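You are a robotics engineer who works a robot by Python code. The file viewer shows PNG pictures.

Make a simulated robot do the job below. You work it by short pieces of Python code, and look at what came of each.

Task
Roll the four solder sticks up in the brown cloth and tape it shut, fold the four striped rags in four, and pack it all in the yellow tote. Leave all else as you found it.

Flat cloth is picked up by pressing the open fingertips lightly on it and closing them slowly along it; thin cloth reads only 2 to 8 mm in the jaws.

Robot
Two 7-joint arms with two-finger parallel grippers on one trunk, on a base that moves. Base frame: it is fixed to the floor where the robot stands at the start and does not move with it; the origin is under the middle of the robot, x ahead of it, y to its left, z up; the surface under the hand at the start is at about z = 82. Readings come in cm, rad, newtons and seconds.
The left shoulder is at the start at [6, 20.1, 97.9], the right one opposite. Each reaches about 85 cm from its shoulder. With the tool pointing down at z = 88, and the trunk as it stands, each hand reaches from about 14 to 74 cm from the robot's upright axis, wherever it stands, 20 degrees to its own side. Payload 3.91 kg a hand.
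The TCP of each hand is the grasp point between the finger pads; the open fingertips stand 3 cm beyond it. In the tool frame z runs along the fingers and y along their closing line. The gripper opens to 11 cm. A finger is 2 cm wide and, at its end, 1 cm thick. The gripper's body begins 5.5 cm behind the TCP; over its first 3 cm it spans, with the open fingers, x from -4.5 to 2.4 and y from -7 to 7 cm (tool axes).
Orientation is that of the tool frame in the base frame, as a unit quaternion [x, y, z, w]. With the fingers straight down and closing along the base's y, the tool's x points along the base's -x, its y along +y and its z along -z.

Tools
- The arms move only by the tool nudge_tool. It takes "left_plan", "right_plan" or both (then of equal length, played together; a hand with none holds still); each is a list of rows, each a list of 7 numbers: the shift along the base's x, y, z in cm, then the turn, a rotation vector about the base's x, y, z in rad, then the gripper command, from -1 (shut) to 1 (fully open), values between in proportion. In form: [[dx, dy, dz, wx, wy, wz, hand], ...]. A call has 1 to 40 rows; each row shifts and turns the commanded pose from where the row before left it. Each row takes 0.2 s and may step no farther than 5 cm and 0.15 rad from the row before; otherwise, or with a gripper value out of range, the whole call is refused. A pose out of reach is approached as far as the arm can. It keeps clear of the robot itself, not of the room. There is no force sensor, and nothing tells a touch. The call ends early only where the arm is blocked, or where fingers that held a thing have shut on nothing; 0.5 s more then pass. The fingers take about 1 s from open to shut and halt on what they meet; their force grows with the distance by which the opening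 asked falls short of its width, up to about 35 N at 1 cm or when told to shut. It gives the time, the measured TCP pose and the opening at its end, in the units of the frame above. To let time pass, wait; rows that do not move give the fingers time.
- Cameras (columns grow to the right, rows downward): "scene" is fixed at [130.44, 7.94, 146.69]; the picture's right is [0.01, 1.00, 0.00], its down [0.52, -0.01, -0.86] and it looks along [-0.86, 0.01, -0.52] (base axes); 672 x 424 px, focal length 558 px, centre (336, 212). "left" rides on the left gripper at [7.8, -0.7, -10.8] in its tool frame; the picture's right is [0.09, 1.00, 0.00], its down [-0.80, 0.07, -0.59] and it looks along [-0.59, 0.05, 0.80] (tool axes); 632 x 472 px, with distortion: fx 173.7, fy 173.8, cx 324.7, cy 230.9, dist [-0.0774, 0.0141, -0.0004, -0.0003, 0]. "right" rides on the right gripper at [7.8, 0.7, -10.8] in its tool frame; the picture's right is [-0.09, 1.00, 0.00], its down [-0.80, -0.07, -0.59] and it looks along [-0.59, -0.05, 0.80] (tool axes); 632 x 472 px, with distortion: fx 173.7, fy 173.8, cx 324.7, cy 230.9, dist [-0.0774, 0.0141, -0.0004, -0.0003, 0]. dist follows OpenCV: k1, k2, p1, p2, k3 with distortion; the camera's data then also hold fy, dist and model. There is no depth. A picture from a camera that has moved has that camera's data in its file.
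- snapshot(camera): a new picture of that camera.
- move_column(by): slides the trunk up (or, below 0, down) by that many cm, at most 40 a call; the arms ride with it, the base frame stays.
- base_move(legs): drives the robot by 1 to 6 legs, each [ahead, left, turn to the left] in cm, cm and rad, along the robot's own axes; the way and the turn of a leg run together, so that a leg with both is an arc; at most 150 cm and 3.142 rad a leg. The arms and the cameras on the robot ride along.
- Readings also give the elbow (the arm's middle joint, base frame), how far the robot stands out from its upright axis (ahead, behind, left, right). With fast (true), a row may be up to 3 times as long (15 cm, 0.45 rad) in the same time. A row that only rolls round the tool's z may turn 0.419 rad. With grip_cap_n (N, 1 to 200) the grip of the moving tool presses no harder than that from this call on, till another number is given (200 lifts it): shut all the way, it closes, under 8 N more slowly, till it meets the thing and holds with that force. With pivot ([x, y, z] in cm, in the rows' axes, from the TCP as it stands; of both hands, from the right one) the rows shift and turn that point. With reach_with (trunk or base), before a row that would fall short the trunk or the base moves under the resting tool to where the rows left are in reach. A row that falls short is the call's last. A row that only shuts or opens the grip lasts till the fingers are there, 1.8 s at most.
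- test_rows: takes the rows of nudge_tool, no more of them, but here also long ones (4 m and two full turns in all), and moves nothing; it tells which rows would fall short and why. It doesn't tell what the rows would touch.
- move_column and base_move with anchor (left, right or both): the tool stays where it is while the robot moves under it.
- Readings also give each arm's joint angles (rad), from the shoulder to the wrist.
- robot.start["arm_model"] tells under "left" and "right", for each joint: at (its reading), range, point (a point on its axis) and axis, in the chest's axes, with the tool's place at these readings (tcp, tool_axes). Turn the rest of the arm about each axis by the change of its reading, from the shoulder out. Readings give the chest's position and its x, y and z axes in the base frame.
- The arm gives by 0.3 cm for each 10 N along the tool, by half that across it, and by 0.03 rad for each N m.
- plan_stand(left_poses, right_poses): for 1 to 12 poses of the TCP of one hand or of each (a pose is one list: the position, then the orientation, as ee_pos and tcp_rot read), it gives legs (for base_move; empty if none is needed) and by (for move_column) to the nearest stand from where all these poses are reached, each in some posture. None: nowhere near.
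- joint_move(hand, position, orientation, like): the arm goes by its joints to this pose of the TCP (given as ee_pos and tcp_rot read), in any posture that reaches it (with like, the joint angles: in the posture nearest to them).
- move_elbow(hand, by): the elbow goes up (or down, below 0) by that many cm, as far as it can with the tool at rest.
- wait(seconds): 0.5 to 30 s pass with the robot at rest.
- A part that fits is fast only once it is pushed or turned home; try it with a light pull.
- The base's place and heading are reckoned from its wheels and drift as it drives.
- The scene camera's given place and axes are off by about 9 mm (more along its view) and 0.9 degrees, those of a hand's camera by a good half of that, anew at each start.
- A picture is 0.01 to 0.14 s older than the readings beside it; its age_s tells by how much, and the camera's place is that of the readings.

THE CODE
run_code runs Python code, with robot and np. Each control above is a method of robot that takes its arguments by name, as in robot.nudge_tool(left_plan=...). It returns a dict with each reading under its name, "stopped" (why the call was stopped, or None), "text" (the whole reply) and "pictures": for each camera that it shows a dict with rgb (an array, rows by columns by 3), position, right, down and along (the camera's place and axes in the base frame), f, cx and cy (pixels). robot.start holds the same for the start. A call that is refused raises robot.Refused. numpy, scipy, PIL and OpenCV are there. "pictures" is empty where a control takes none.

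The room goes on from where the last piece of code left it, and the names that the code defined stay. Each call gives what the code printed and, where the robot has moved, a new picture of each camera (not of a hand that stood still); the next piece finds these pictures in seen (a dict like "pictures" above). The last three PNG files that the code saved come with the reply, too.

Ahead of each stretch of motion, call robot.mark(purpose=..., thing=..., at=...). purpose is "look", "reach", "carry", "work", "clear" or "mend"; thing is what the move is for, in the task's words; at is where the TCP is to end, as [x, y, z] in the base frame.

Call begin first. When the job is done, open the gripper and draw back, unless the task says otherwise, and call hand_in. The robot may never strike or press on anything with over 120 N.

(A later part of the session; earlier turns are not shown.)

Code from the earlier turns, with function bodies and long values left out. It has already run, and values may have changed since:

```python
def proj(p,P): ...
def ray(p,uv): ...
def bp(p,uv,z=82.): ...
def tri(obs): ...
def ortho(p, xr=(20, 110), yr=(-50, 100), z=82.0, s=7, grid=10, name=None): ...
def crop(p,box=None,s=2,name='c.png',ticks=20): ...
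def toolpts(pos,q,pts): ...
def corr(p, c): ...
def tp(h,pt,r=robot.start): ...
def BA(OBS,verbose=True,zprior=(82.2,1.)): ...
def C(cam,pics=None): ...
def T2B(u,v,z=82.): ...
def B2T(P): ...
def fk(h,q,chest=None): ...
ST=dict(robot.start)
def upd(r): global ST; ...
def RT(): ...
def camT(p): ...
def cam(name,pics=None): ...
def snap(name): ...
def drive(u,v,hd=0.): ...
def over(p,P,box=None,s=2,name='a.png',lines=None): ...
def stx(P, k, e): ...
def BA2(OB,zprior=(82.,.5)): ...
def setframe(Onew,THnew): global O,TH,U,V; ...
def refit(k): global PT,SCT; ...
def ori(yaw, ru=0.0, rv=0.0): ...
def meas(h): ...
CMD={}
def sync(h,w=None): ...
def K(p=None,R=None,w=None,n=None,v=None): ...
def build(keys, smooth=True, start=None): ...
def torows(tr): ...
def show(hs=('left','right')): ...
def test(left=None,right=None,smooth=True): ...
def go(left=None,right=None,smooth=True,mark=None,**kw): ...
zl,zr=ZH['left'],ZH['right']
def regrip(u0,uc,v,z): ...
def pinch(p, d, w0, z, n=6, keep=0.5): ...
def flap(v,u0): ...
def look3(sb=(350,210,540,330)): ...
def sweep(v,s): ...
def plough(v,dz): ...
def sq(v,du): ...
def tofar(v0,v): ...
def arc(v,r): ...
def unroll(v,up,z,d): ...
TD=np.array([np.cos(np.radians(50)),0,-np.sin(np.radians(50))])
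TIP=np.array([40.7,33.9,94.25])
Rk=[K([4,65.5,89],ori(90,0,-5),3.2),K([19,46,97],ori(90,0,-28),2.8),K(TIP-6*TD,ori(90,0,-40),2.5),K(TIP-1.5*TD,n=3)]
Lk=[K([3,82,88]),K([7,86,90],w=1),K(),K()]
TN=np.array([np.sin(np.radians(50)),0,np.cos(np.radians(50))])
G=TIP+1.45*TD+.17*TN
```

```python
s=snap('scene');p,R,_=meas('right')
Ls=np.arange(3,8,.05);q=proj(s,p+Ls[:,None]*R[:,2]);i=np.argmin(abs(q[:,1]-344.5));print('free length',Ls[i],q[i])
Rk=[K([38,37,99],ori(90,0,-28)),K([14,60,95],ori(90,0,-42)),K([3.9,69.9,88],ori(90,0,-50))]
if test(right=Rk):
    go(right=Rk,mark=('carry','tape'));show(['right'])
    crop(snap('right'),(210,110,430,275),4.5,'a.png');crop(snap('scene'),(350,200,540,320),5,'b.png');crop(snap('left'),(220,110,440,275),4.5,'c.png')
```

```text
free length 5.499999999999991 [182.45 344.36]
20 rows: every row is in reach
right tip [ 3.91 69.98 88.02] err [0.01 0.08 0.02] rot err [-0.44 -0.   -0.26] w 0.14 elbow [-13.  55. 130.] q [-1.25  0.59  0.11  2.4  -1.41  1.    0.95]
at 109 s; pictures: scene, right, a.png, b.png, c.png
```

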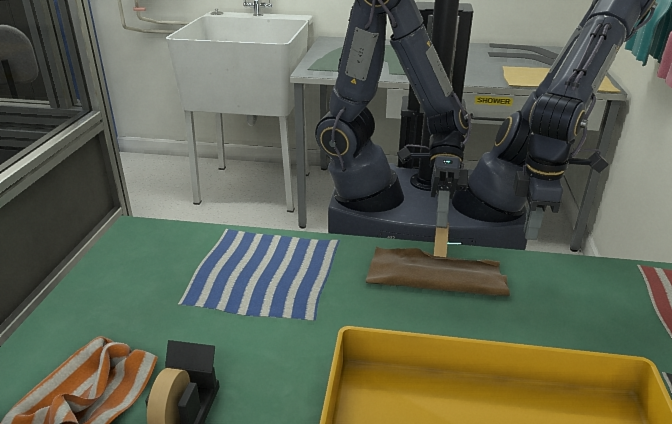

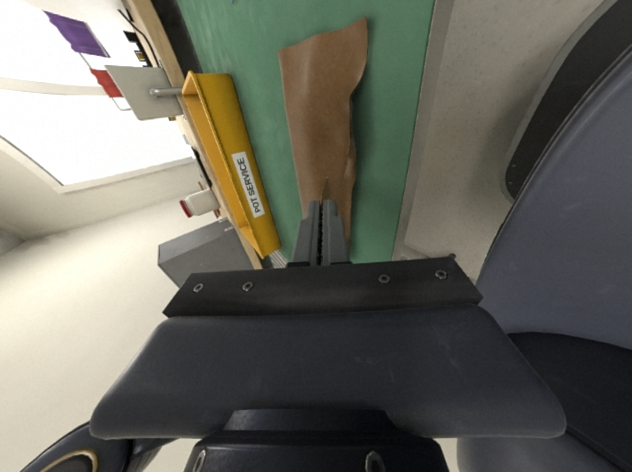

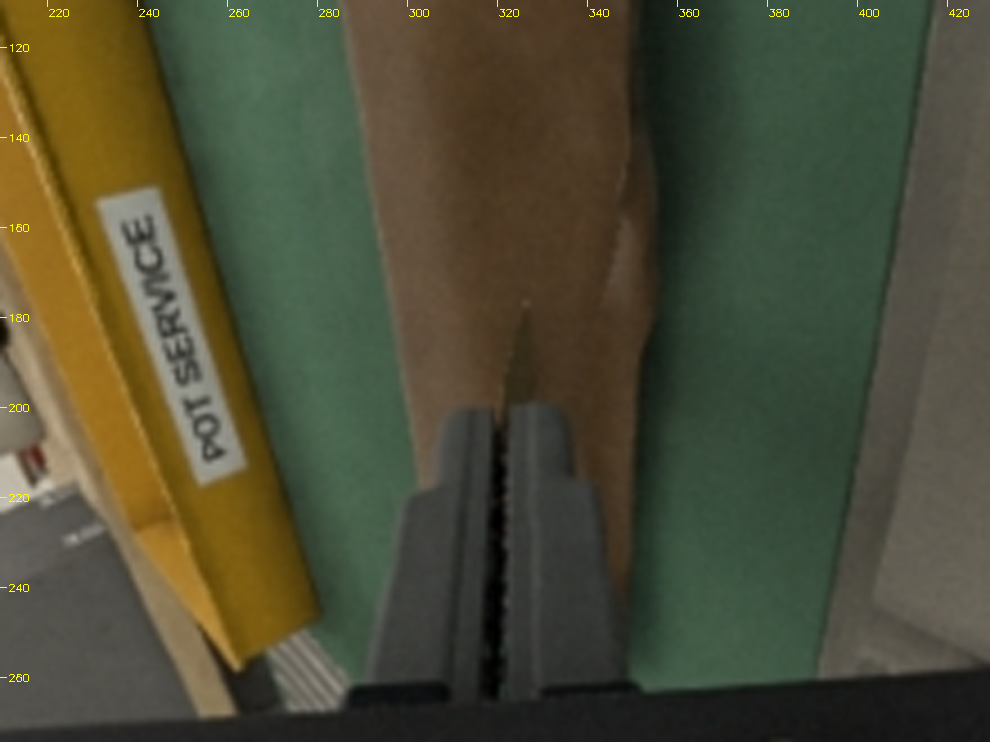

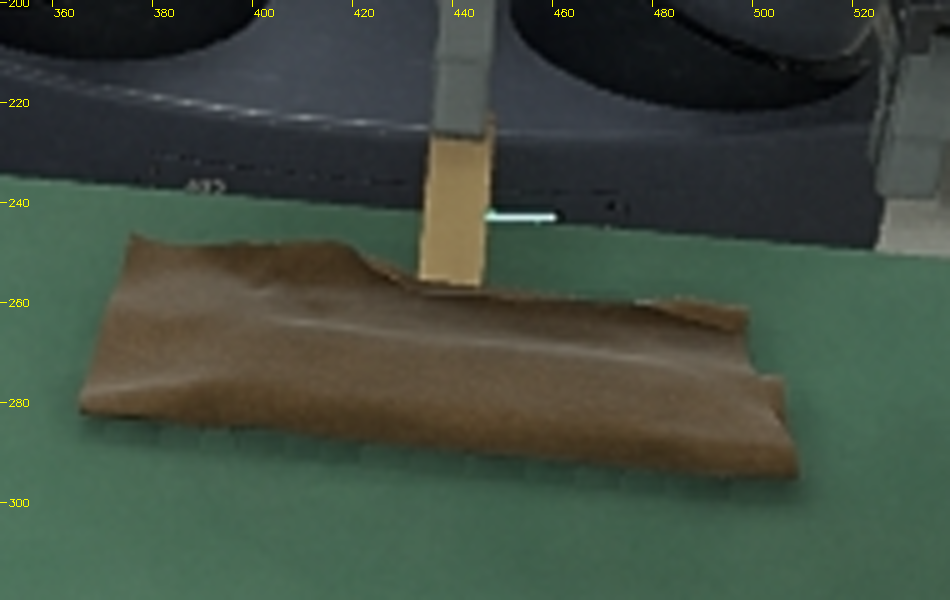

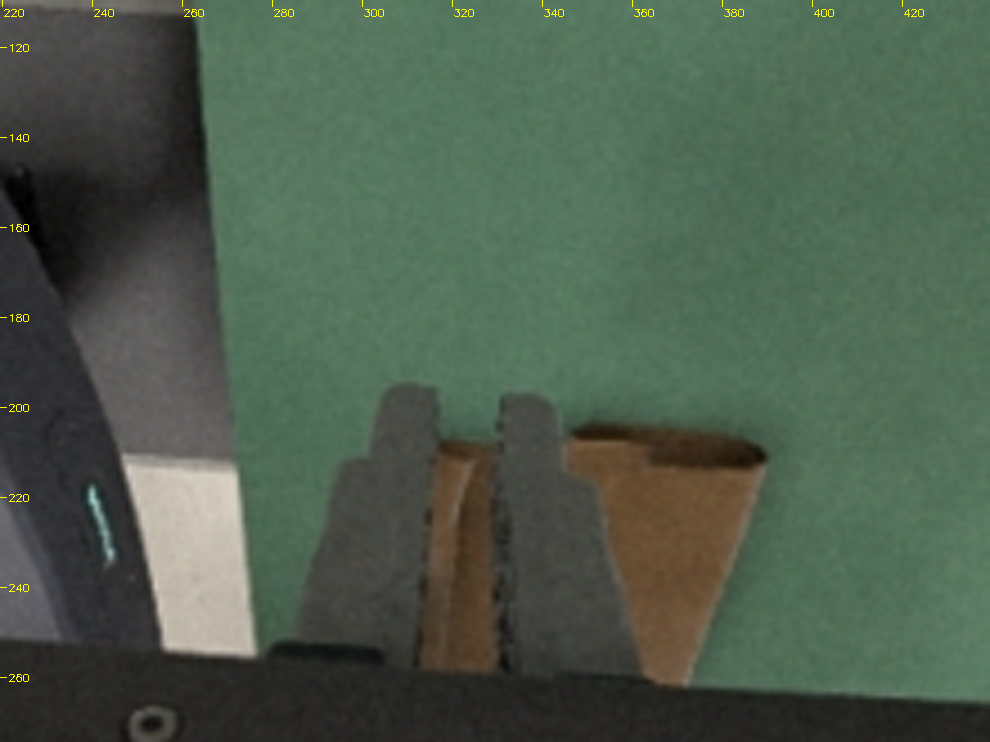

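```python
Rk=[K([4.7,69.85,86.5],n=3),K([3.9,69.85,85],ori(90,0,-53),n=3),K([3.6,69.85,83.6],ori(90,0,-55),n=3)]
Lk=[K([8.5,84,90],ori(-90,0,7),0,n=3),K([9,80,89],ori(-90,0,14),n=3),K([8.6,76,87.5],ori(-90,0,20),n=3)]
if test(Lk,Rk):
    go(Lk,Rk,mark=('work','tape','right'));show()
    crop(snap('right'),(240,130,400,250),6,'a.png');crop(snap('scene'),(390,220,500,300),8,'b.png');crop(snap('left'),(220,110,440,275),4.5,'c.png')
```

```text
9 rows: every row is in reach
left tip [ 8.57 76.1  87.45] err [-0.03  0.1  -0.05] rot err [ 0.01 -0.22 -0.04] w 0.0 elbow [ -2.  95. 126.] q [-0.16  0.55  0.32  1.84 -0.31  1.27 -0.87]
right tip [ 3.59 69.91 83.58] err [-0.01  0.06 -0.02] rot err [-0.11  0.08  0.06] w 0.14 elbow [-13.  63. 127.] q [-1.32  0.84  0.08  2.44 -1.61  1.06  1.31]
at 112 s; pictures: scene, right, left, a.png, b.png, c.png
```

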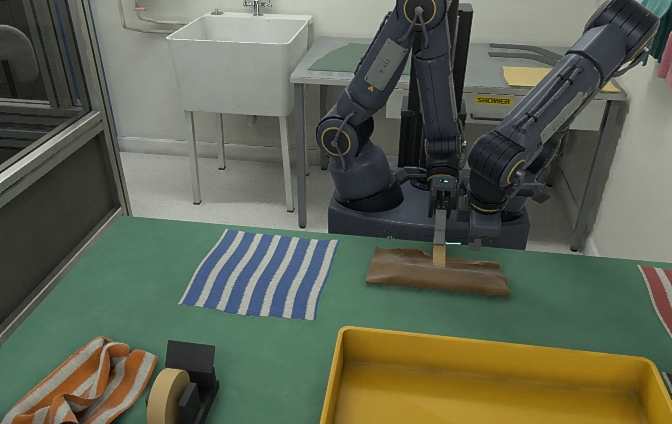

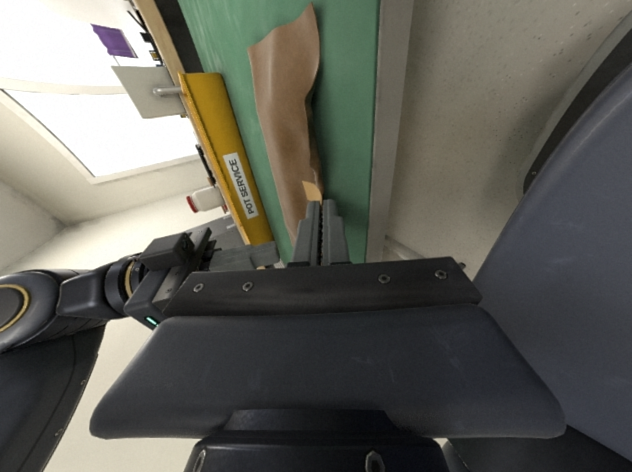

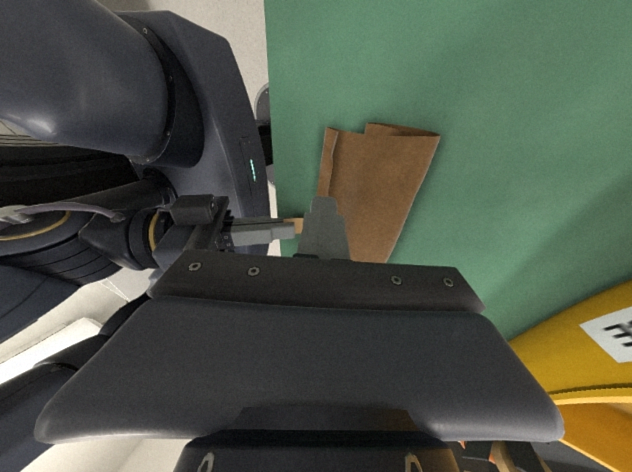

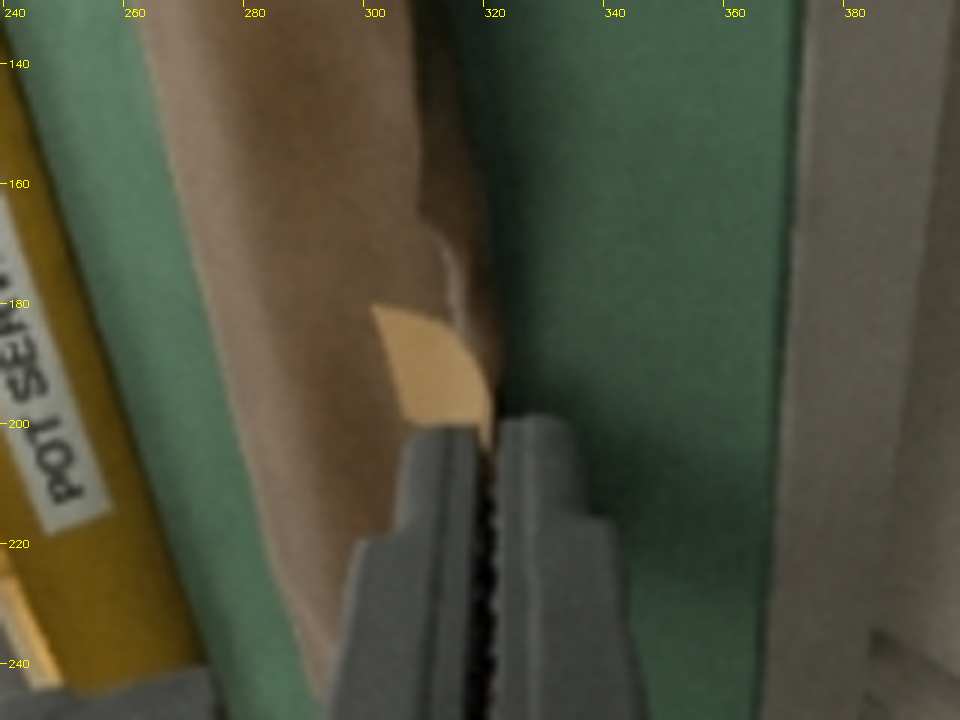

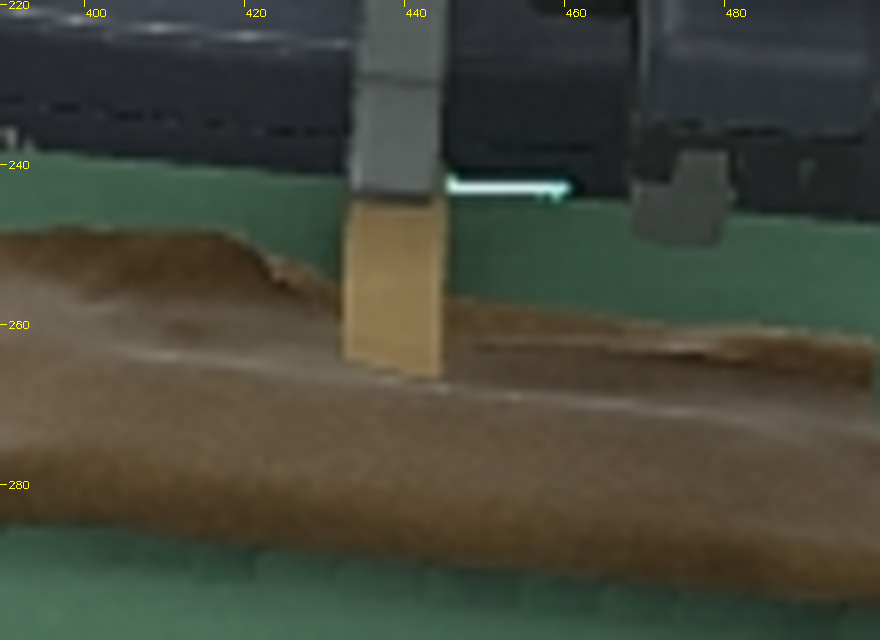

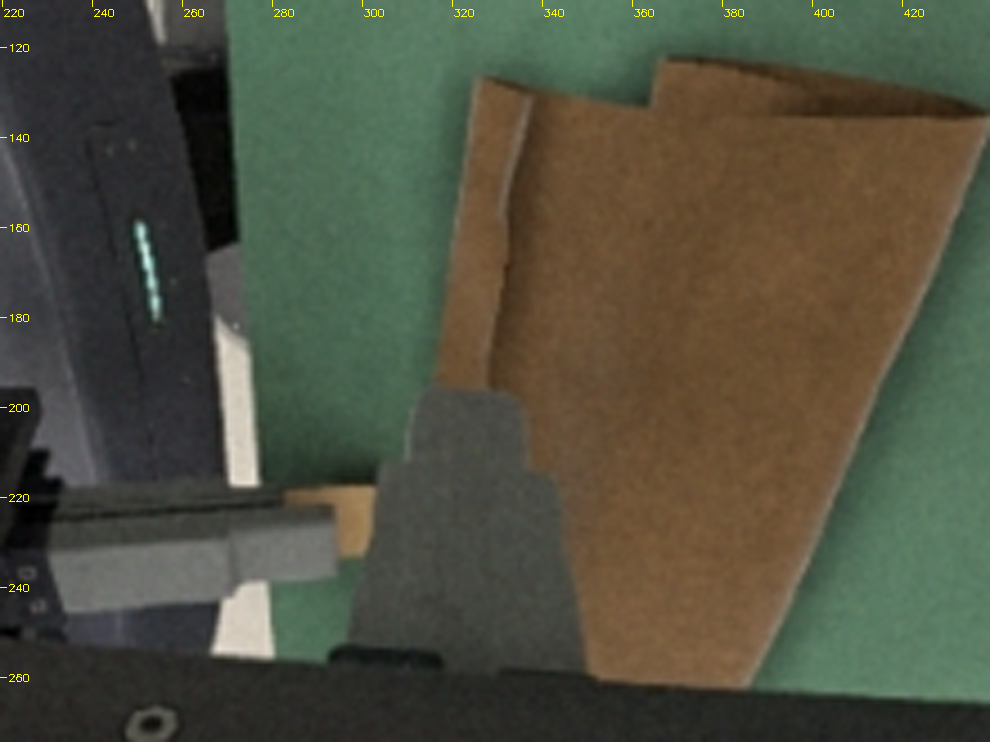

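```python
r_,s=snap('right'),snap('scene');print(tri([(r_,(301.5,180.3)),(s,(432.5,264.3))]))
for t in(3,6,10,14,18):
    Lk=[K([8.0,69.9,85.5],ori(-90,0,t),n=4),K([7.7,69.9,83.0],n=3),K([7.7,69.9,zl+.0+np.sin(np.radians(t))],n=3),K(n=3)]
    print(t)
    if test(Lk): break
```

```text
(array([ 8.9 , 68.78, 82.56]), [array([-0. ,  0.1]), array([-0.1,  0. ])])
3
13 rows: every row is in reach
at 112 s; pictures: scene
```

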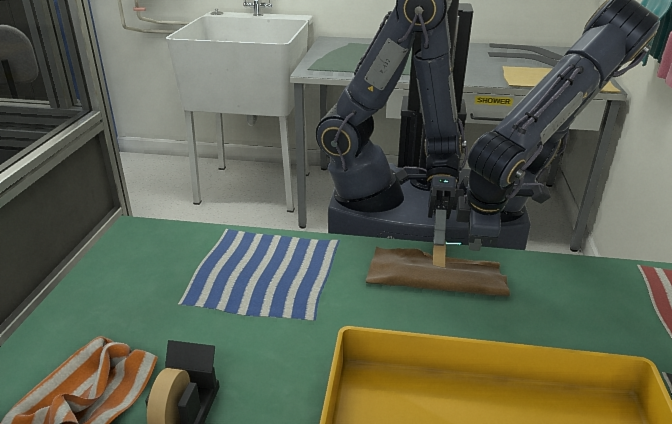

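```python
Lk=[K([8.0,69.9,85.5],ori(-90,0,3),n=4),K([7.7,69.9,83.0],n=3),K([7.7,69.9,zl-.05],n=3),K(n=3)]
go(Lk,mark=('work','tape'));show(['left'])
go([K([7.9,69.9,83.2],n=2),K([9.5,69.9,85.6],w=2.5,n=3),K([13.2,69.9,85.6],ori(-90),7.2,n=4)],mark=('reach','brown cloth roll'));show()
crop(snap('right'),(240,130,400,250),6,'a.png');crop(snap('scene'),(390,220,500,300),8,'b.png');crop(snap('left'),(200,60,440,275),4,'c.png')
```

```text
left tip [ 7.67 69.91 82.17] err [-0.03  0.01  0.2 ] rot err [-0.18  0.16 -0.14] w 0.0 elbow [ -2.  91. 126.] q [-0.38  0.6   0.28  2.03 -0.54  0.86 -0.52]
left tip [13.15 70.06 85.59] err [-0.05  0.16 -0.01] rot err [ 0.15  0.17 -0.14] w 7.24 elbow [ -2.  91. 126.] q [-0.36  0.59  0.28  1.87 -0.54  0.98 -0.61]
right tip [ 3.61 69.85 83.61] err [0.01 0.   0.01] rot err [-0.07 -0.03  0.17] w 0.14 elbow [-13.  63. 127.] q [-1.32  0.84  0.08  2.44 -1.61  1.06  1.31]
at 118 s; pictures: scene, left, a.png, b.png, c.png
```

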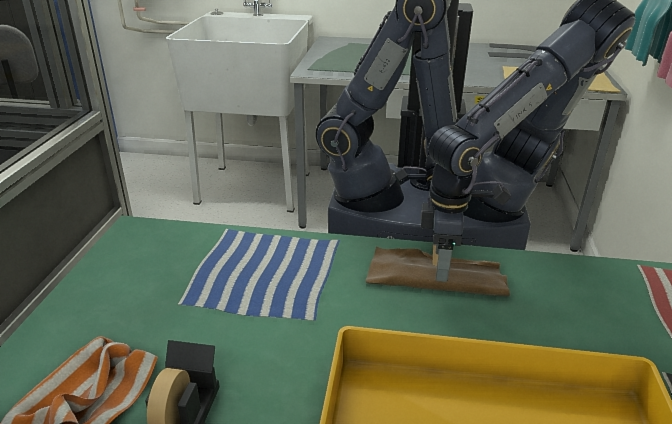

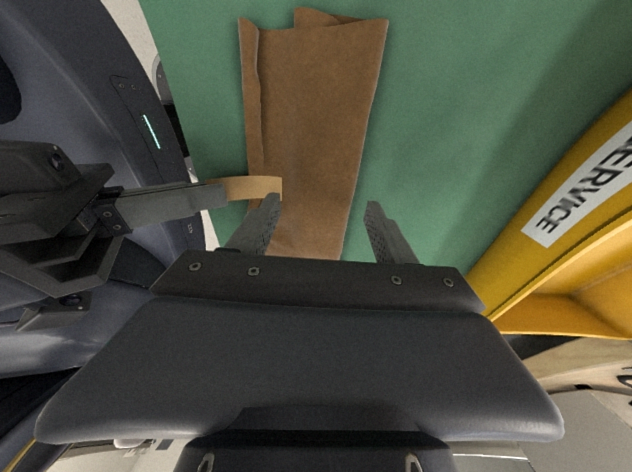

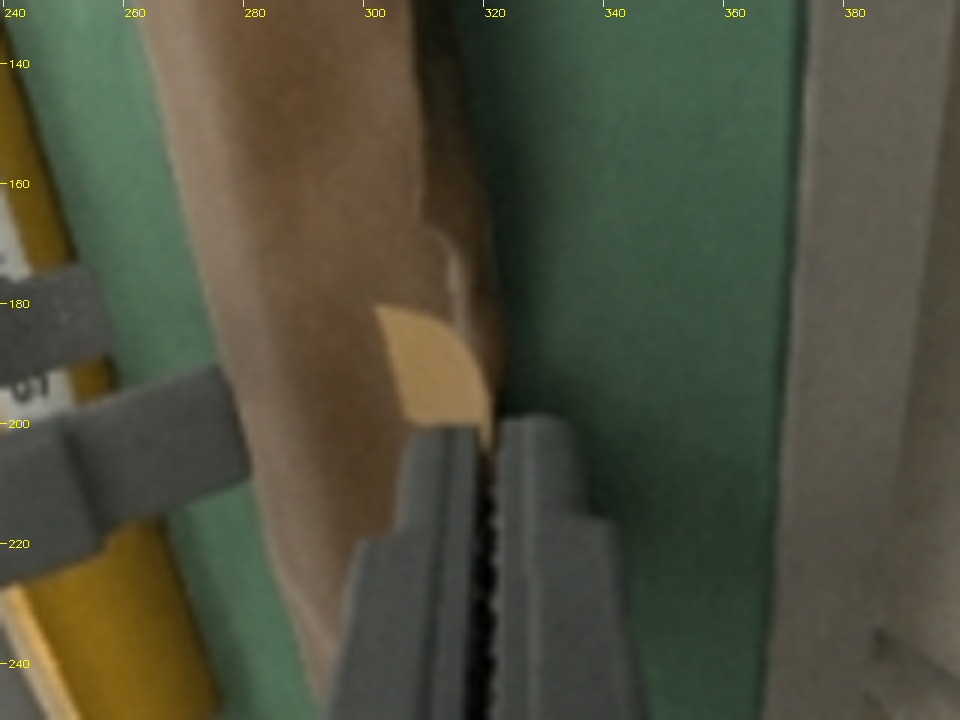

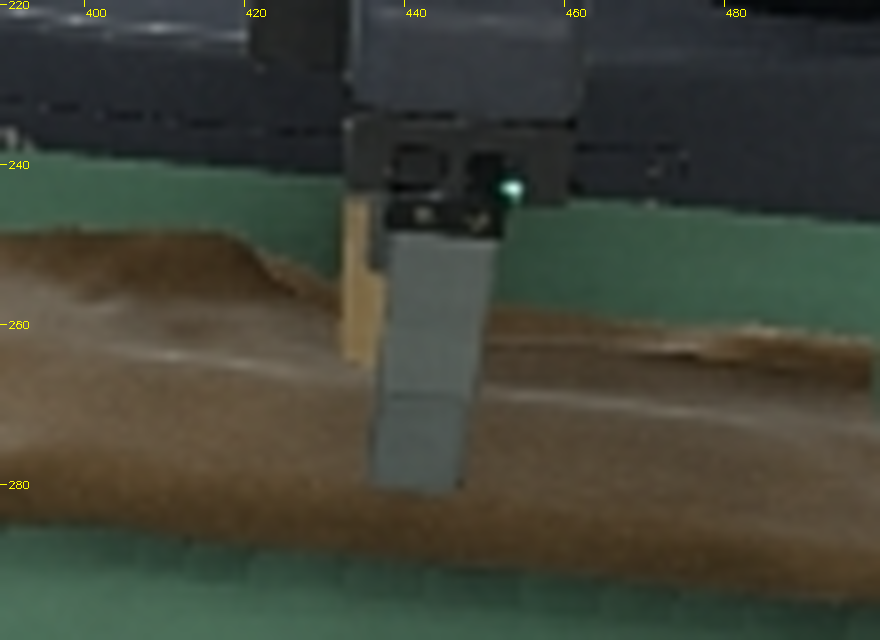

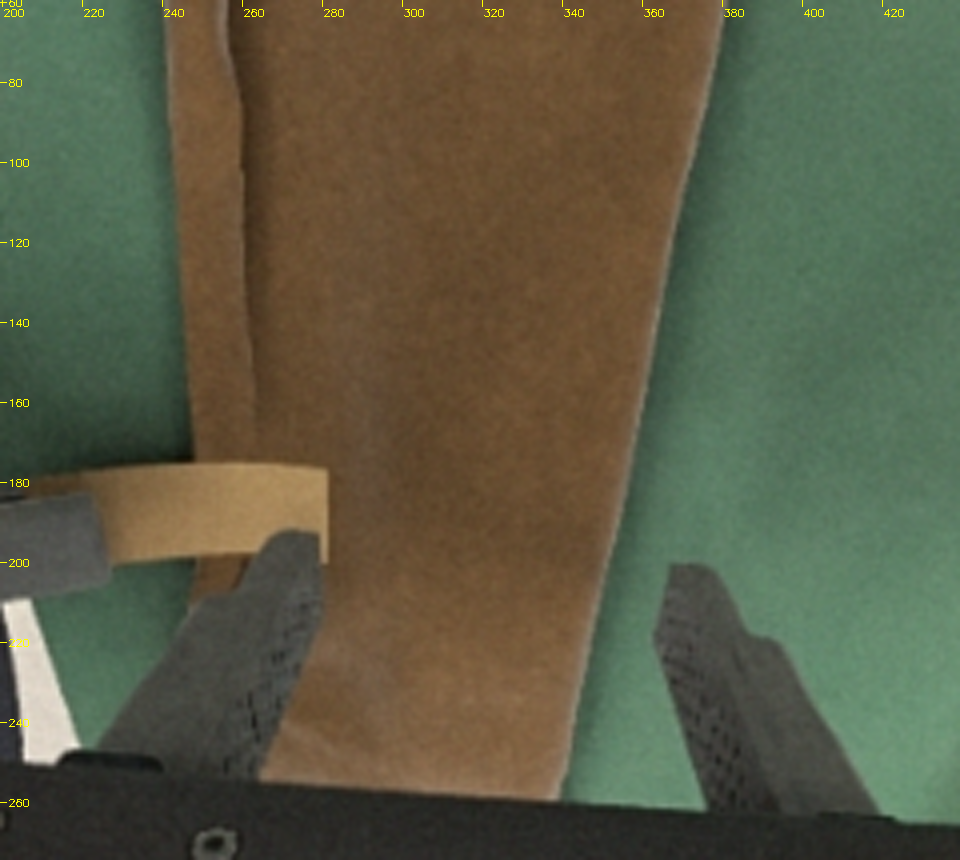

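```python
go(right=[K([4.5,69.85,87.3],ori(90,0,-55),n=4)],mark=('work','tape'));show(['right'])
crop(snap('right'),(240,130,400,250),6,'a.png');crop(snap('scene'),(350,200,540,320),5,'b.png');crop(snap('left'),(200,60,440,275),4,'c.png')
```

```text
right tip [ 4.49 69.82 87.29] err [-0.01 -0.03 -0.01] rot err [-0.04  0.16  0.1 ] w 0.14 elbow [-13.  58. 130.] q [-1.29  0.68  0.08  2.43 -1.52  1.06  1.11]
at 119 s; pictures: scene, right, a.png, b.png, c.png
```

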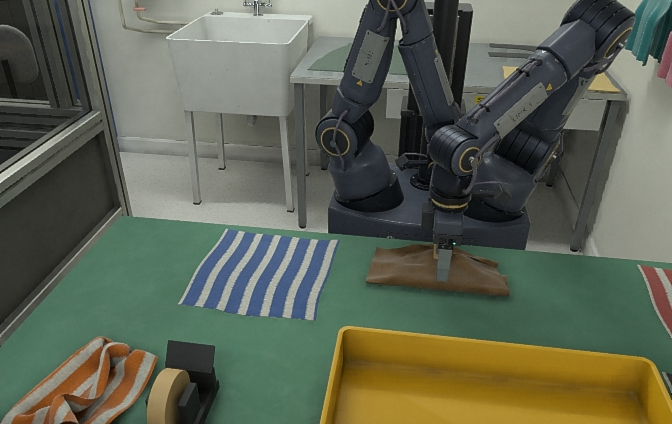

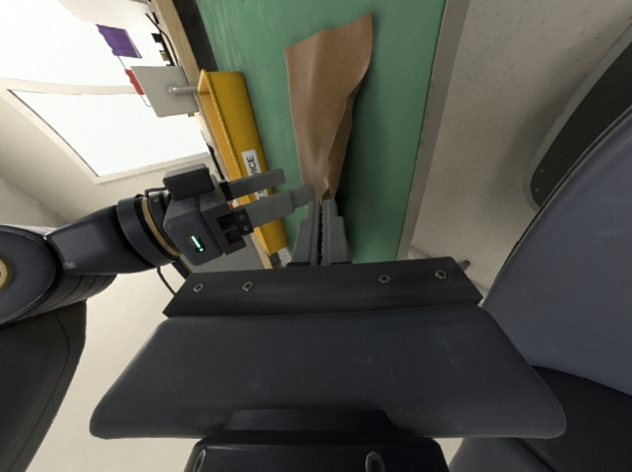

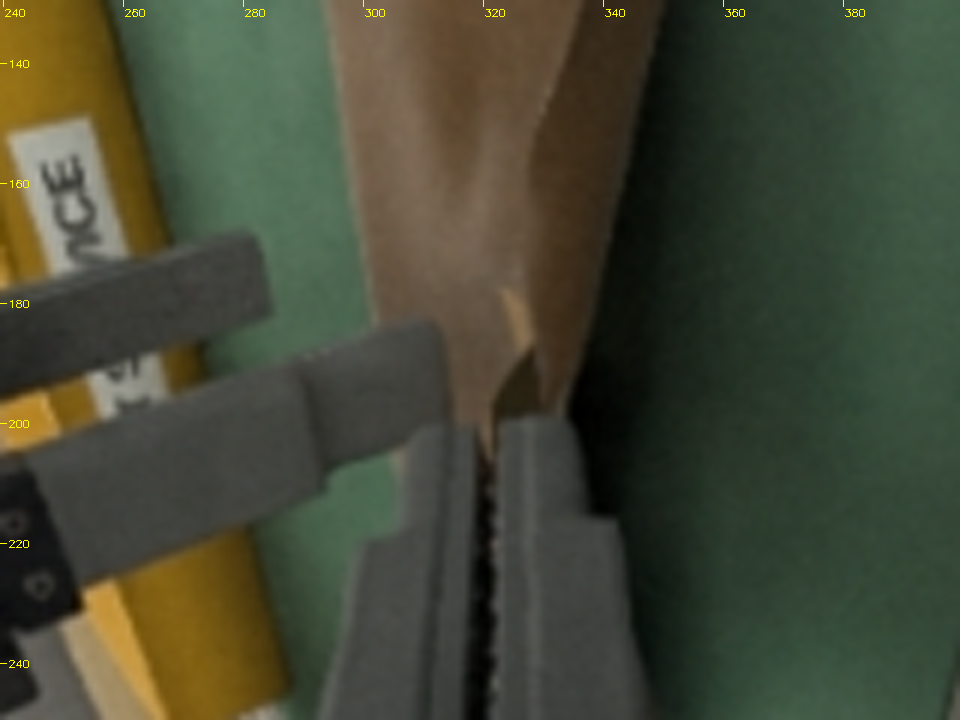

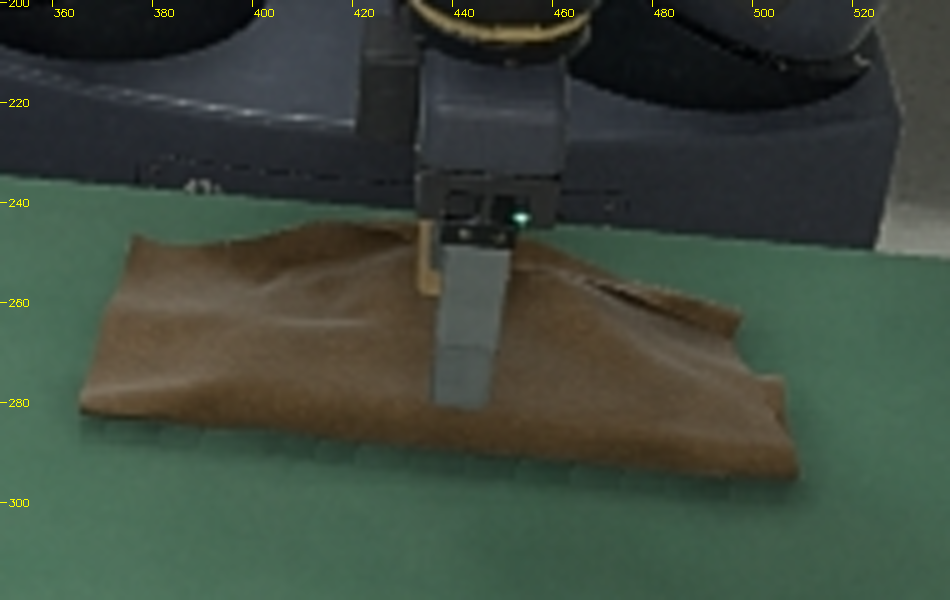

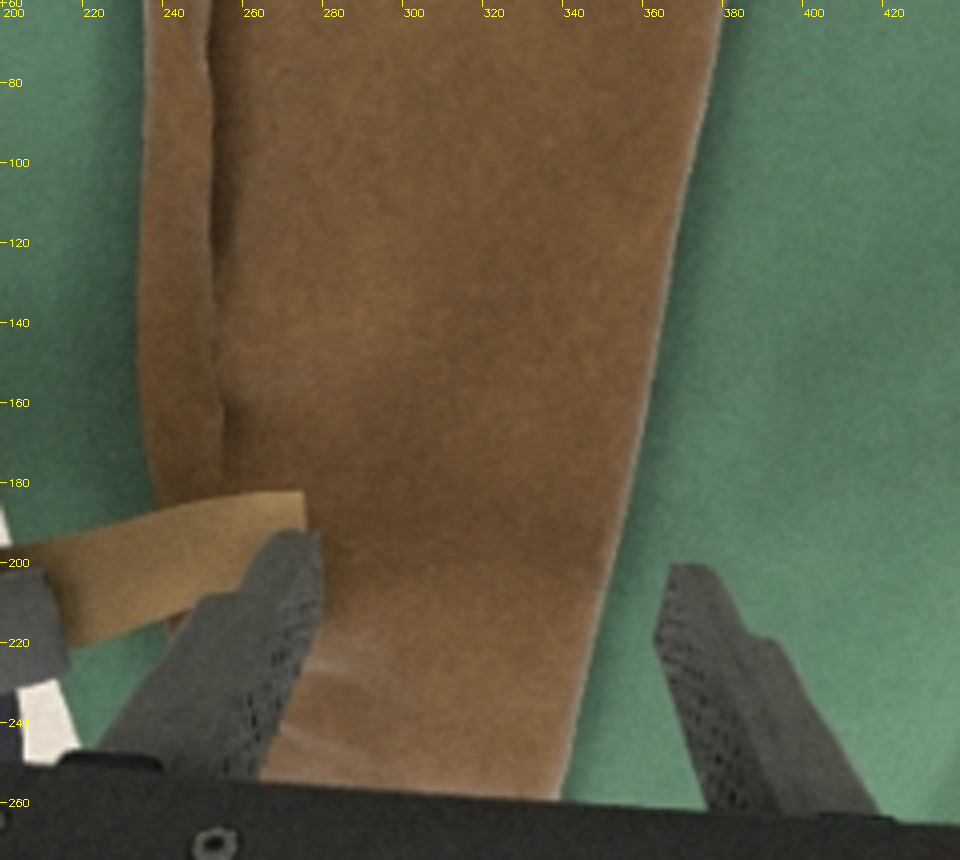

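```python
Lk=[K([13.25,69.9,84.4],w=6.8,n=2),K([13.25,69.9,zl+.27],n=4),K([13.27,69.9,zl+.27],w=5.0,n=5),K([13.28,69.9,zl+.27],w=3.8,n=2),K(n=3)]
Rk=[K([4.8,69.85,86.2],n=2),K([5.0,69.85,84.8],n=4),K([5.6,69.85,84.8],n=5),K(n=2),K(n=3)]
if test(Lk,Rk):
    go(Lk,Rk,mark=('reach','brown cloth roll','left'),grip_cap_n=27);show()
    crop(snap('right'),(240,130,400,250),6,'a.png');crop(snap('scene'),(350,200,540,320),5,'b.png');crop(snap('left'),(200,0,440,275),3.5,'c.png')
```

```text
16 rows: every row is in reach
left tip [13.14 70.03 82.3 ] err [-0.14  0.13  0.01] rot err [0.05 0.41 0.02] w 5.18 elbow [  0.  90. 126.] q [-0.35  0.66  0.24  1.9  -0.58  0.9  -0.57]
right tip [ 5.63 69.84 84.76] err [ 0.03 -0.01 -0.04] rot err [-0.11  0.08  0.06] w 0.14 elbow [-12.  61. 128.] q [-1.27  0.79  0.05  2.43 -1.64  1.04  1.23]
at 123 s; pictures: scene, right, left, a.png, b.png, c.png
```

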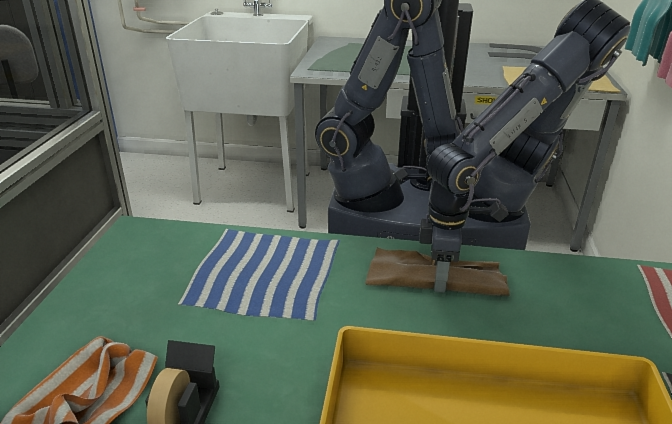

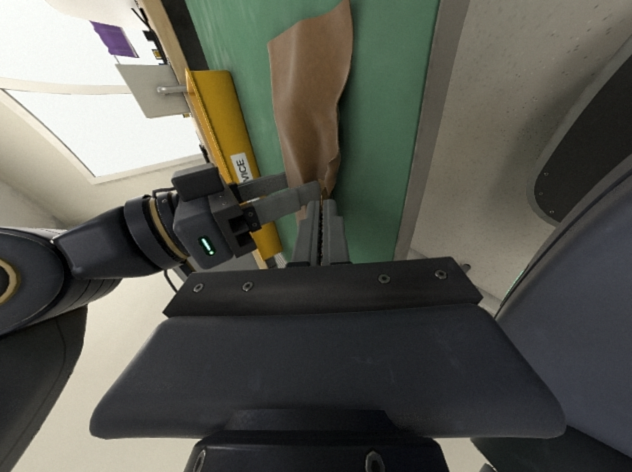

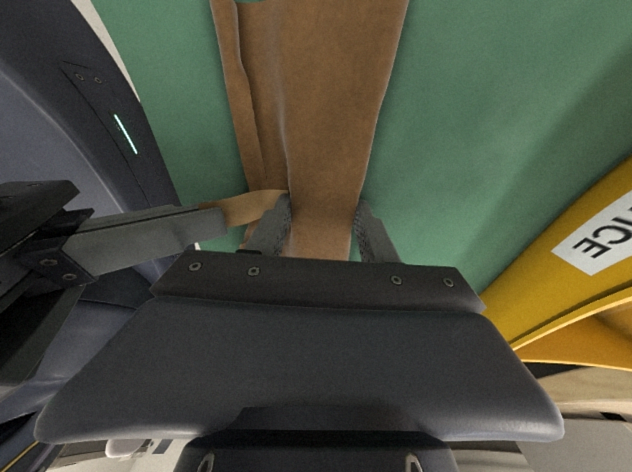

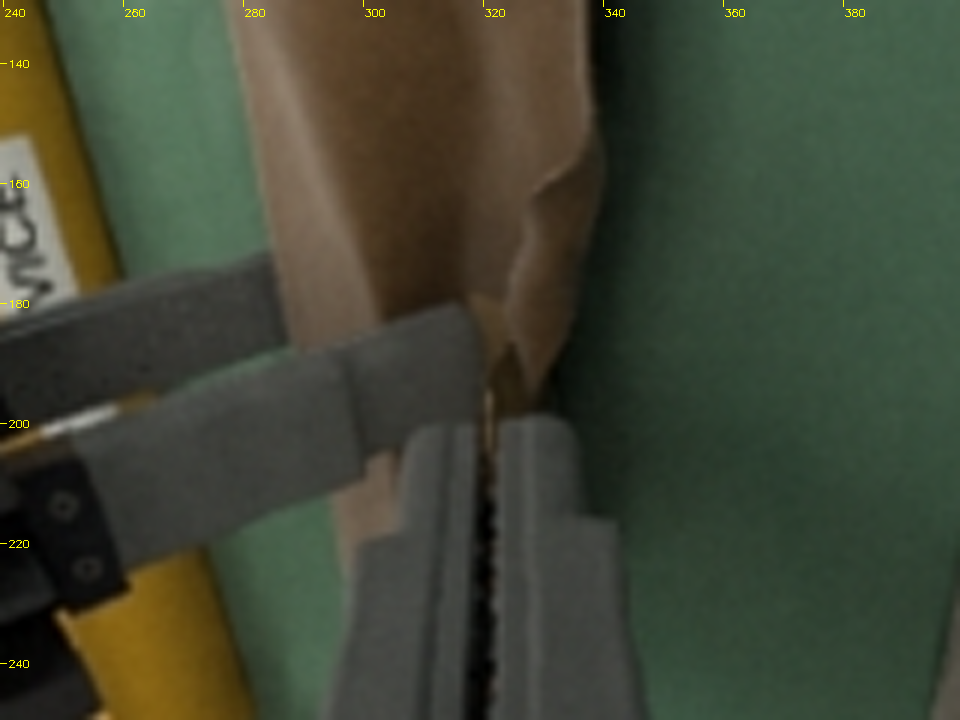

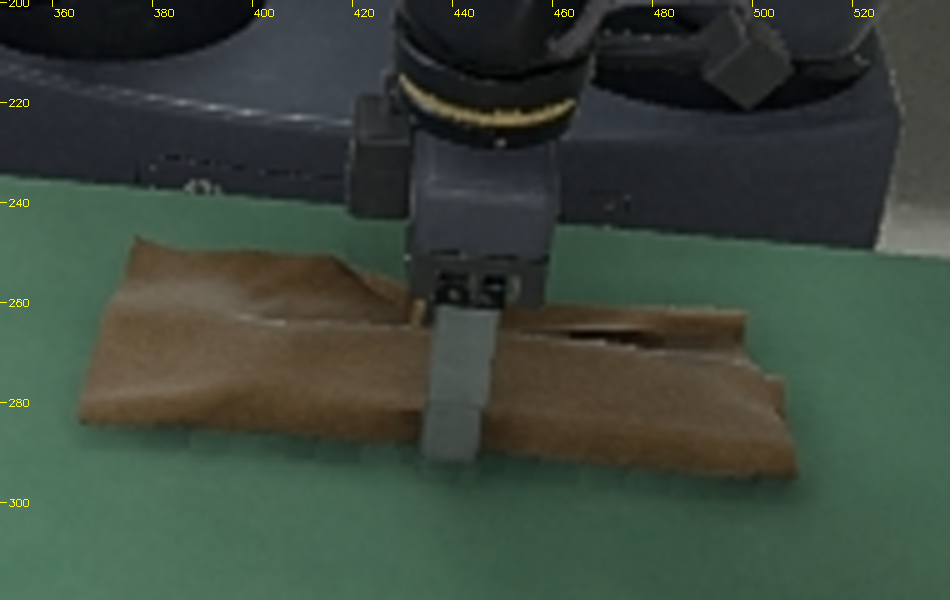

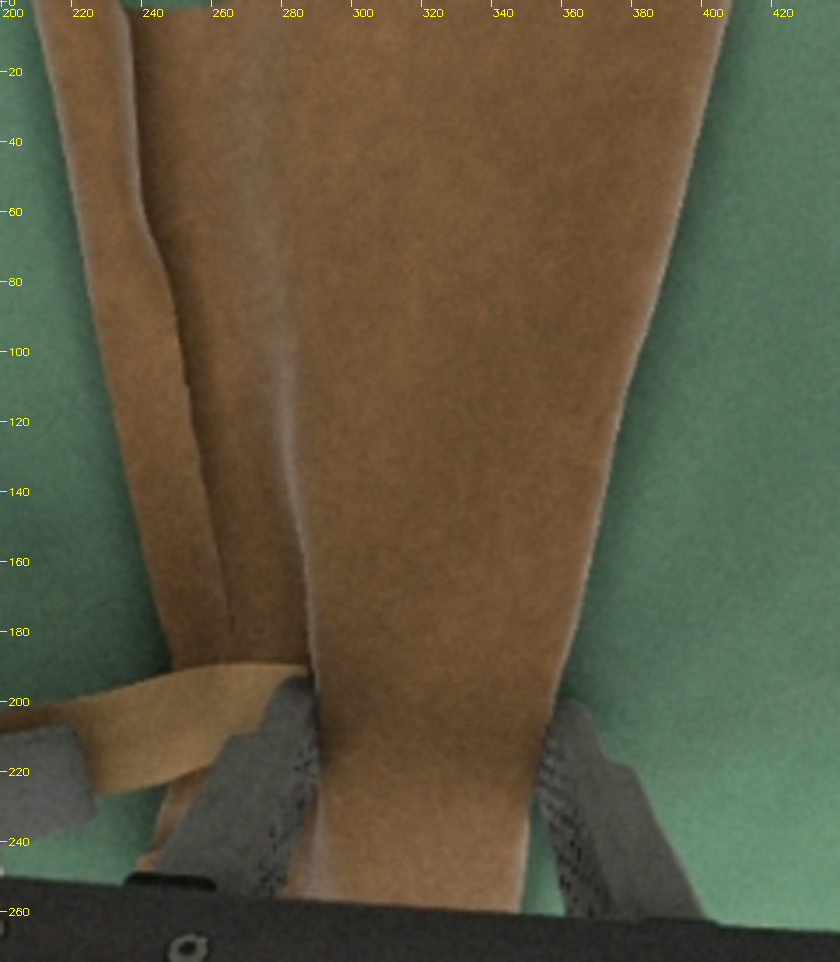

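```python
go([K([13.28,69.9,zl+3],n=4),K([13.28,69.9,zl+8],n=4)],[K([5.6,69.85,87],n=4),K([5.3,69.85,89.6],n=4)],mark=('work','brown cloth roll','left'));show()
assert ST['left_gripper_width']>4.5
d=CMD['right'][1][:,2];p=CMD['right'][0]
go(right=[K(w=1.6,n=1),K(p-3*d,n=3)],mark=('clear','tape'));show()
crop(snap('right'),(180,0,440,275),3.5,'a.png');crop(snap('scene'),(350,180,540,320),5,'b.png');crop(snap('left'),(200,0,440,275),3.5,'c.png')
```

```text
left tip [13.11 70.03 90.03] err [-0.17  0.13  0.01] rot err [0.05 0.41 0.11] w 5.09 elbow [ -4.  92. 128.] q [-0.37  0.52  0.31  1.81 -0.48  1.11 -0.64]
right tip [ 5.37 69.83 89.59] err [ 0.07 -0.02 -0.01] rot err [0.03 0.09 0.14] w 0.14 elbow [-14.  55. 130.] q [-1.27  0.59  0.08  2.41 -1.49  1.05  0.98]
left tip [13.13 70.04 89.98] err [-0.15  0.14 -0.04] rot err [0.14 0.34 0.11] w 5.09 elbow [ -4.  92. 128.] q [-0.37  0.52  0.31  1.81 -0.48  1.11 -0.64]
right tip [ 2.9  69.83 91.24] err [ 0.06 -0.02 -0.08] rot err [-0.04 -0.39  0.17] w 1.66 elbow [-15.  53. 131.] q [-1.33  0.53  0.14  2.41 -1.36  1.11  0.94]
at 127 s; pictures: scene, right, left, a.png, b.png, c.png
```

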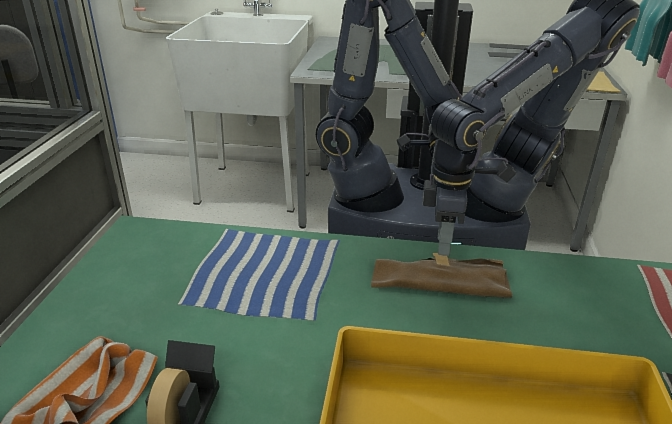

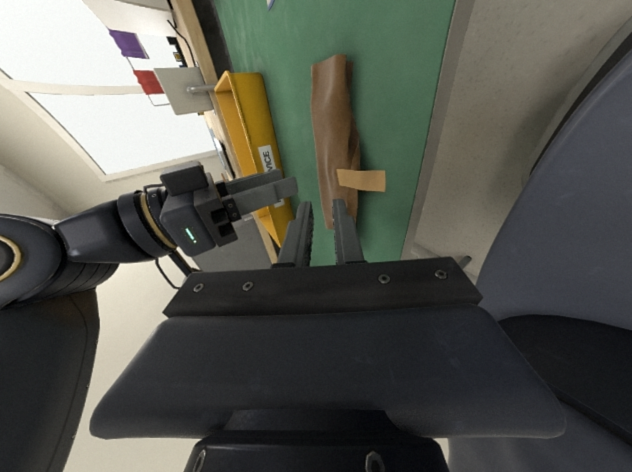

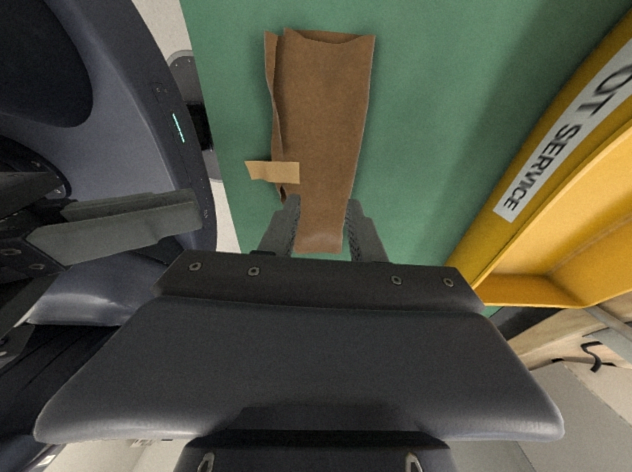

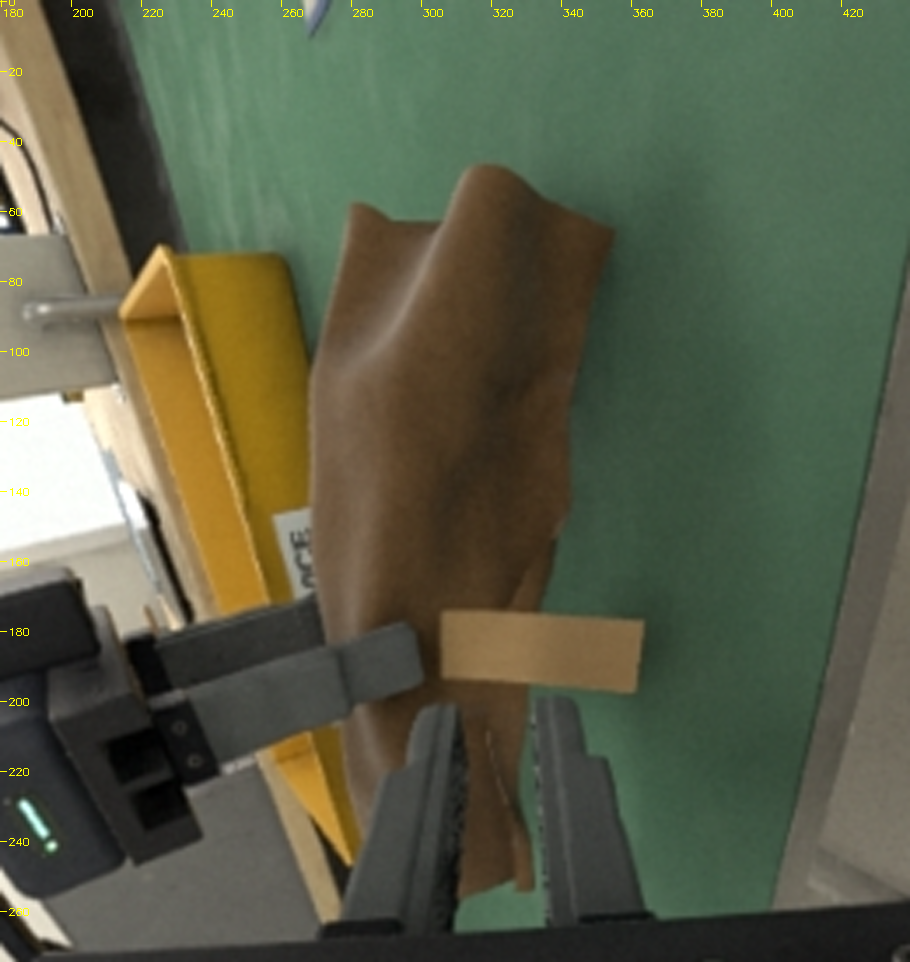

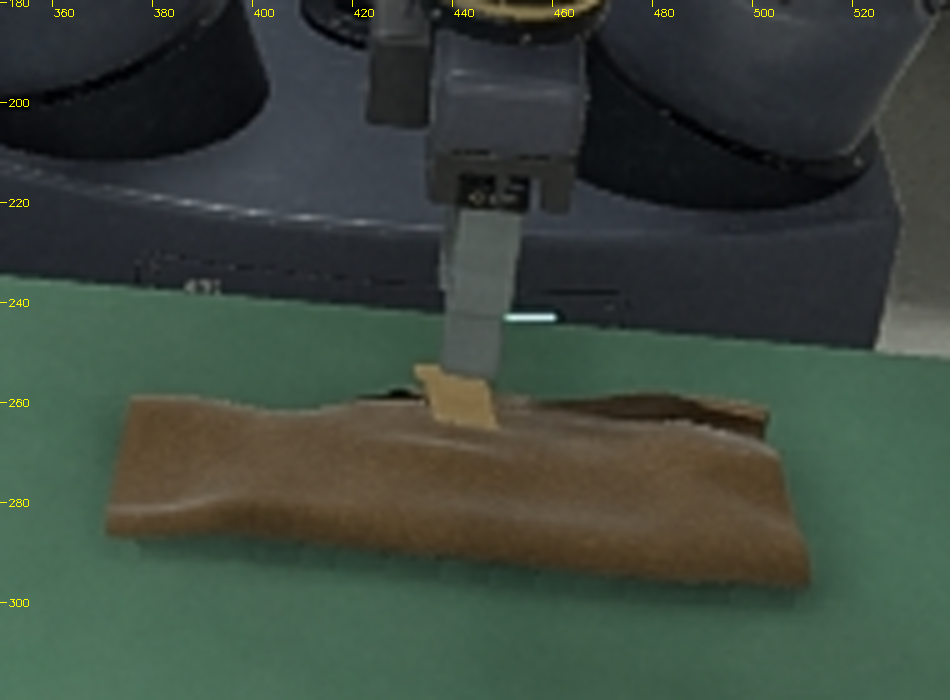

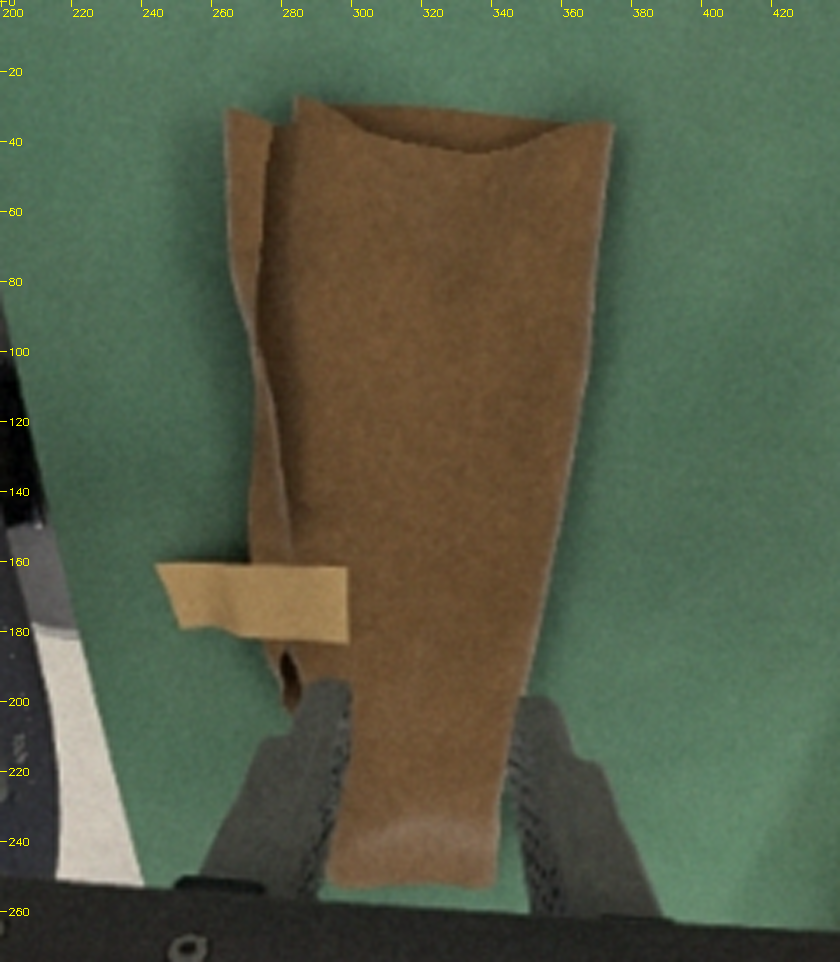

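```python
upd(robot.wait(seconds=.5));show()
l,r_,s=snap('left'),snap('right'),snap('scene')
ortho(s,(0,22),(54,86),83,32,1,'a.png');ortho(l,(0,22),(54,86),83,32,1,'b.png');crop(r_,(280,40,420,240),5,'c.png')
```

```text
left tip [13.15 70.   90.02] err [-0.13  0.1   0.  ] rot err [-0.03  0.32 -0.3 ] w 3.83 elbow [ -4.  92. 128.] q [-0.36  0.52  0.31  1.81 -0.48  1.11 -0.65]
right tip [ 2.87 69.83 91.3 ] err [ 0.03 -0.02 -0.02] rot err [-0.04 -0.39  0.17] w 1.66 elbow [-15.  53. 131.] q [-1.33  0.53  0.14  2.41 -1.36  1.11  0.93]
at 128 s; pictures: scene, a.png, b.png, c.png
```

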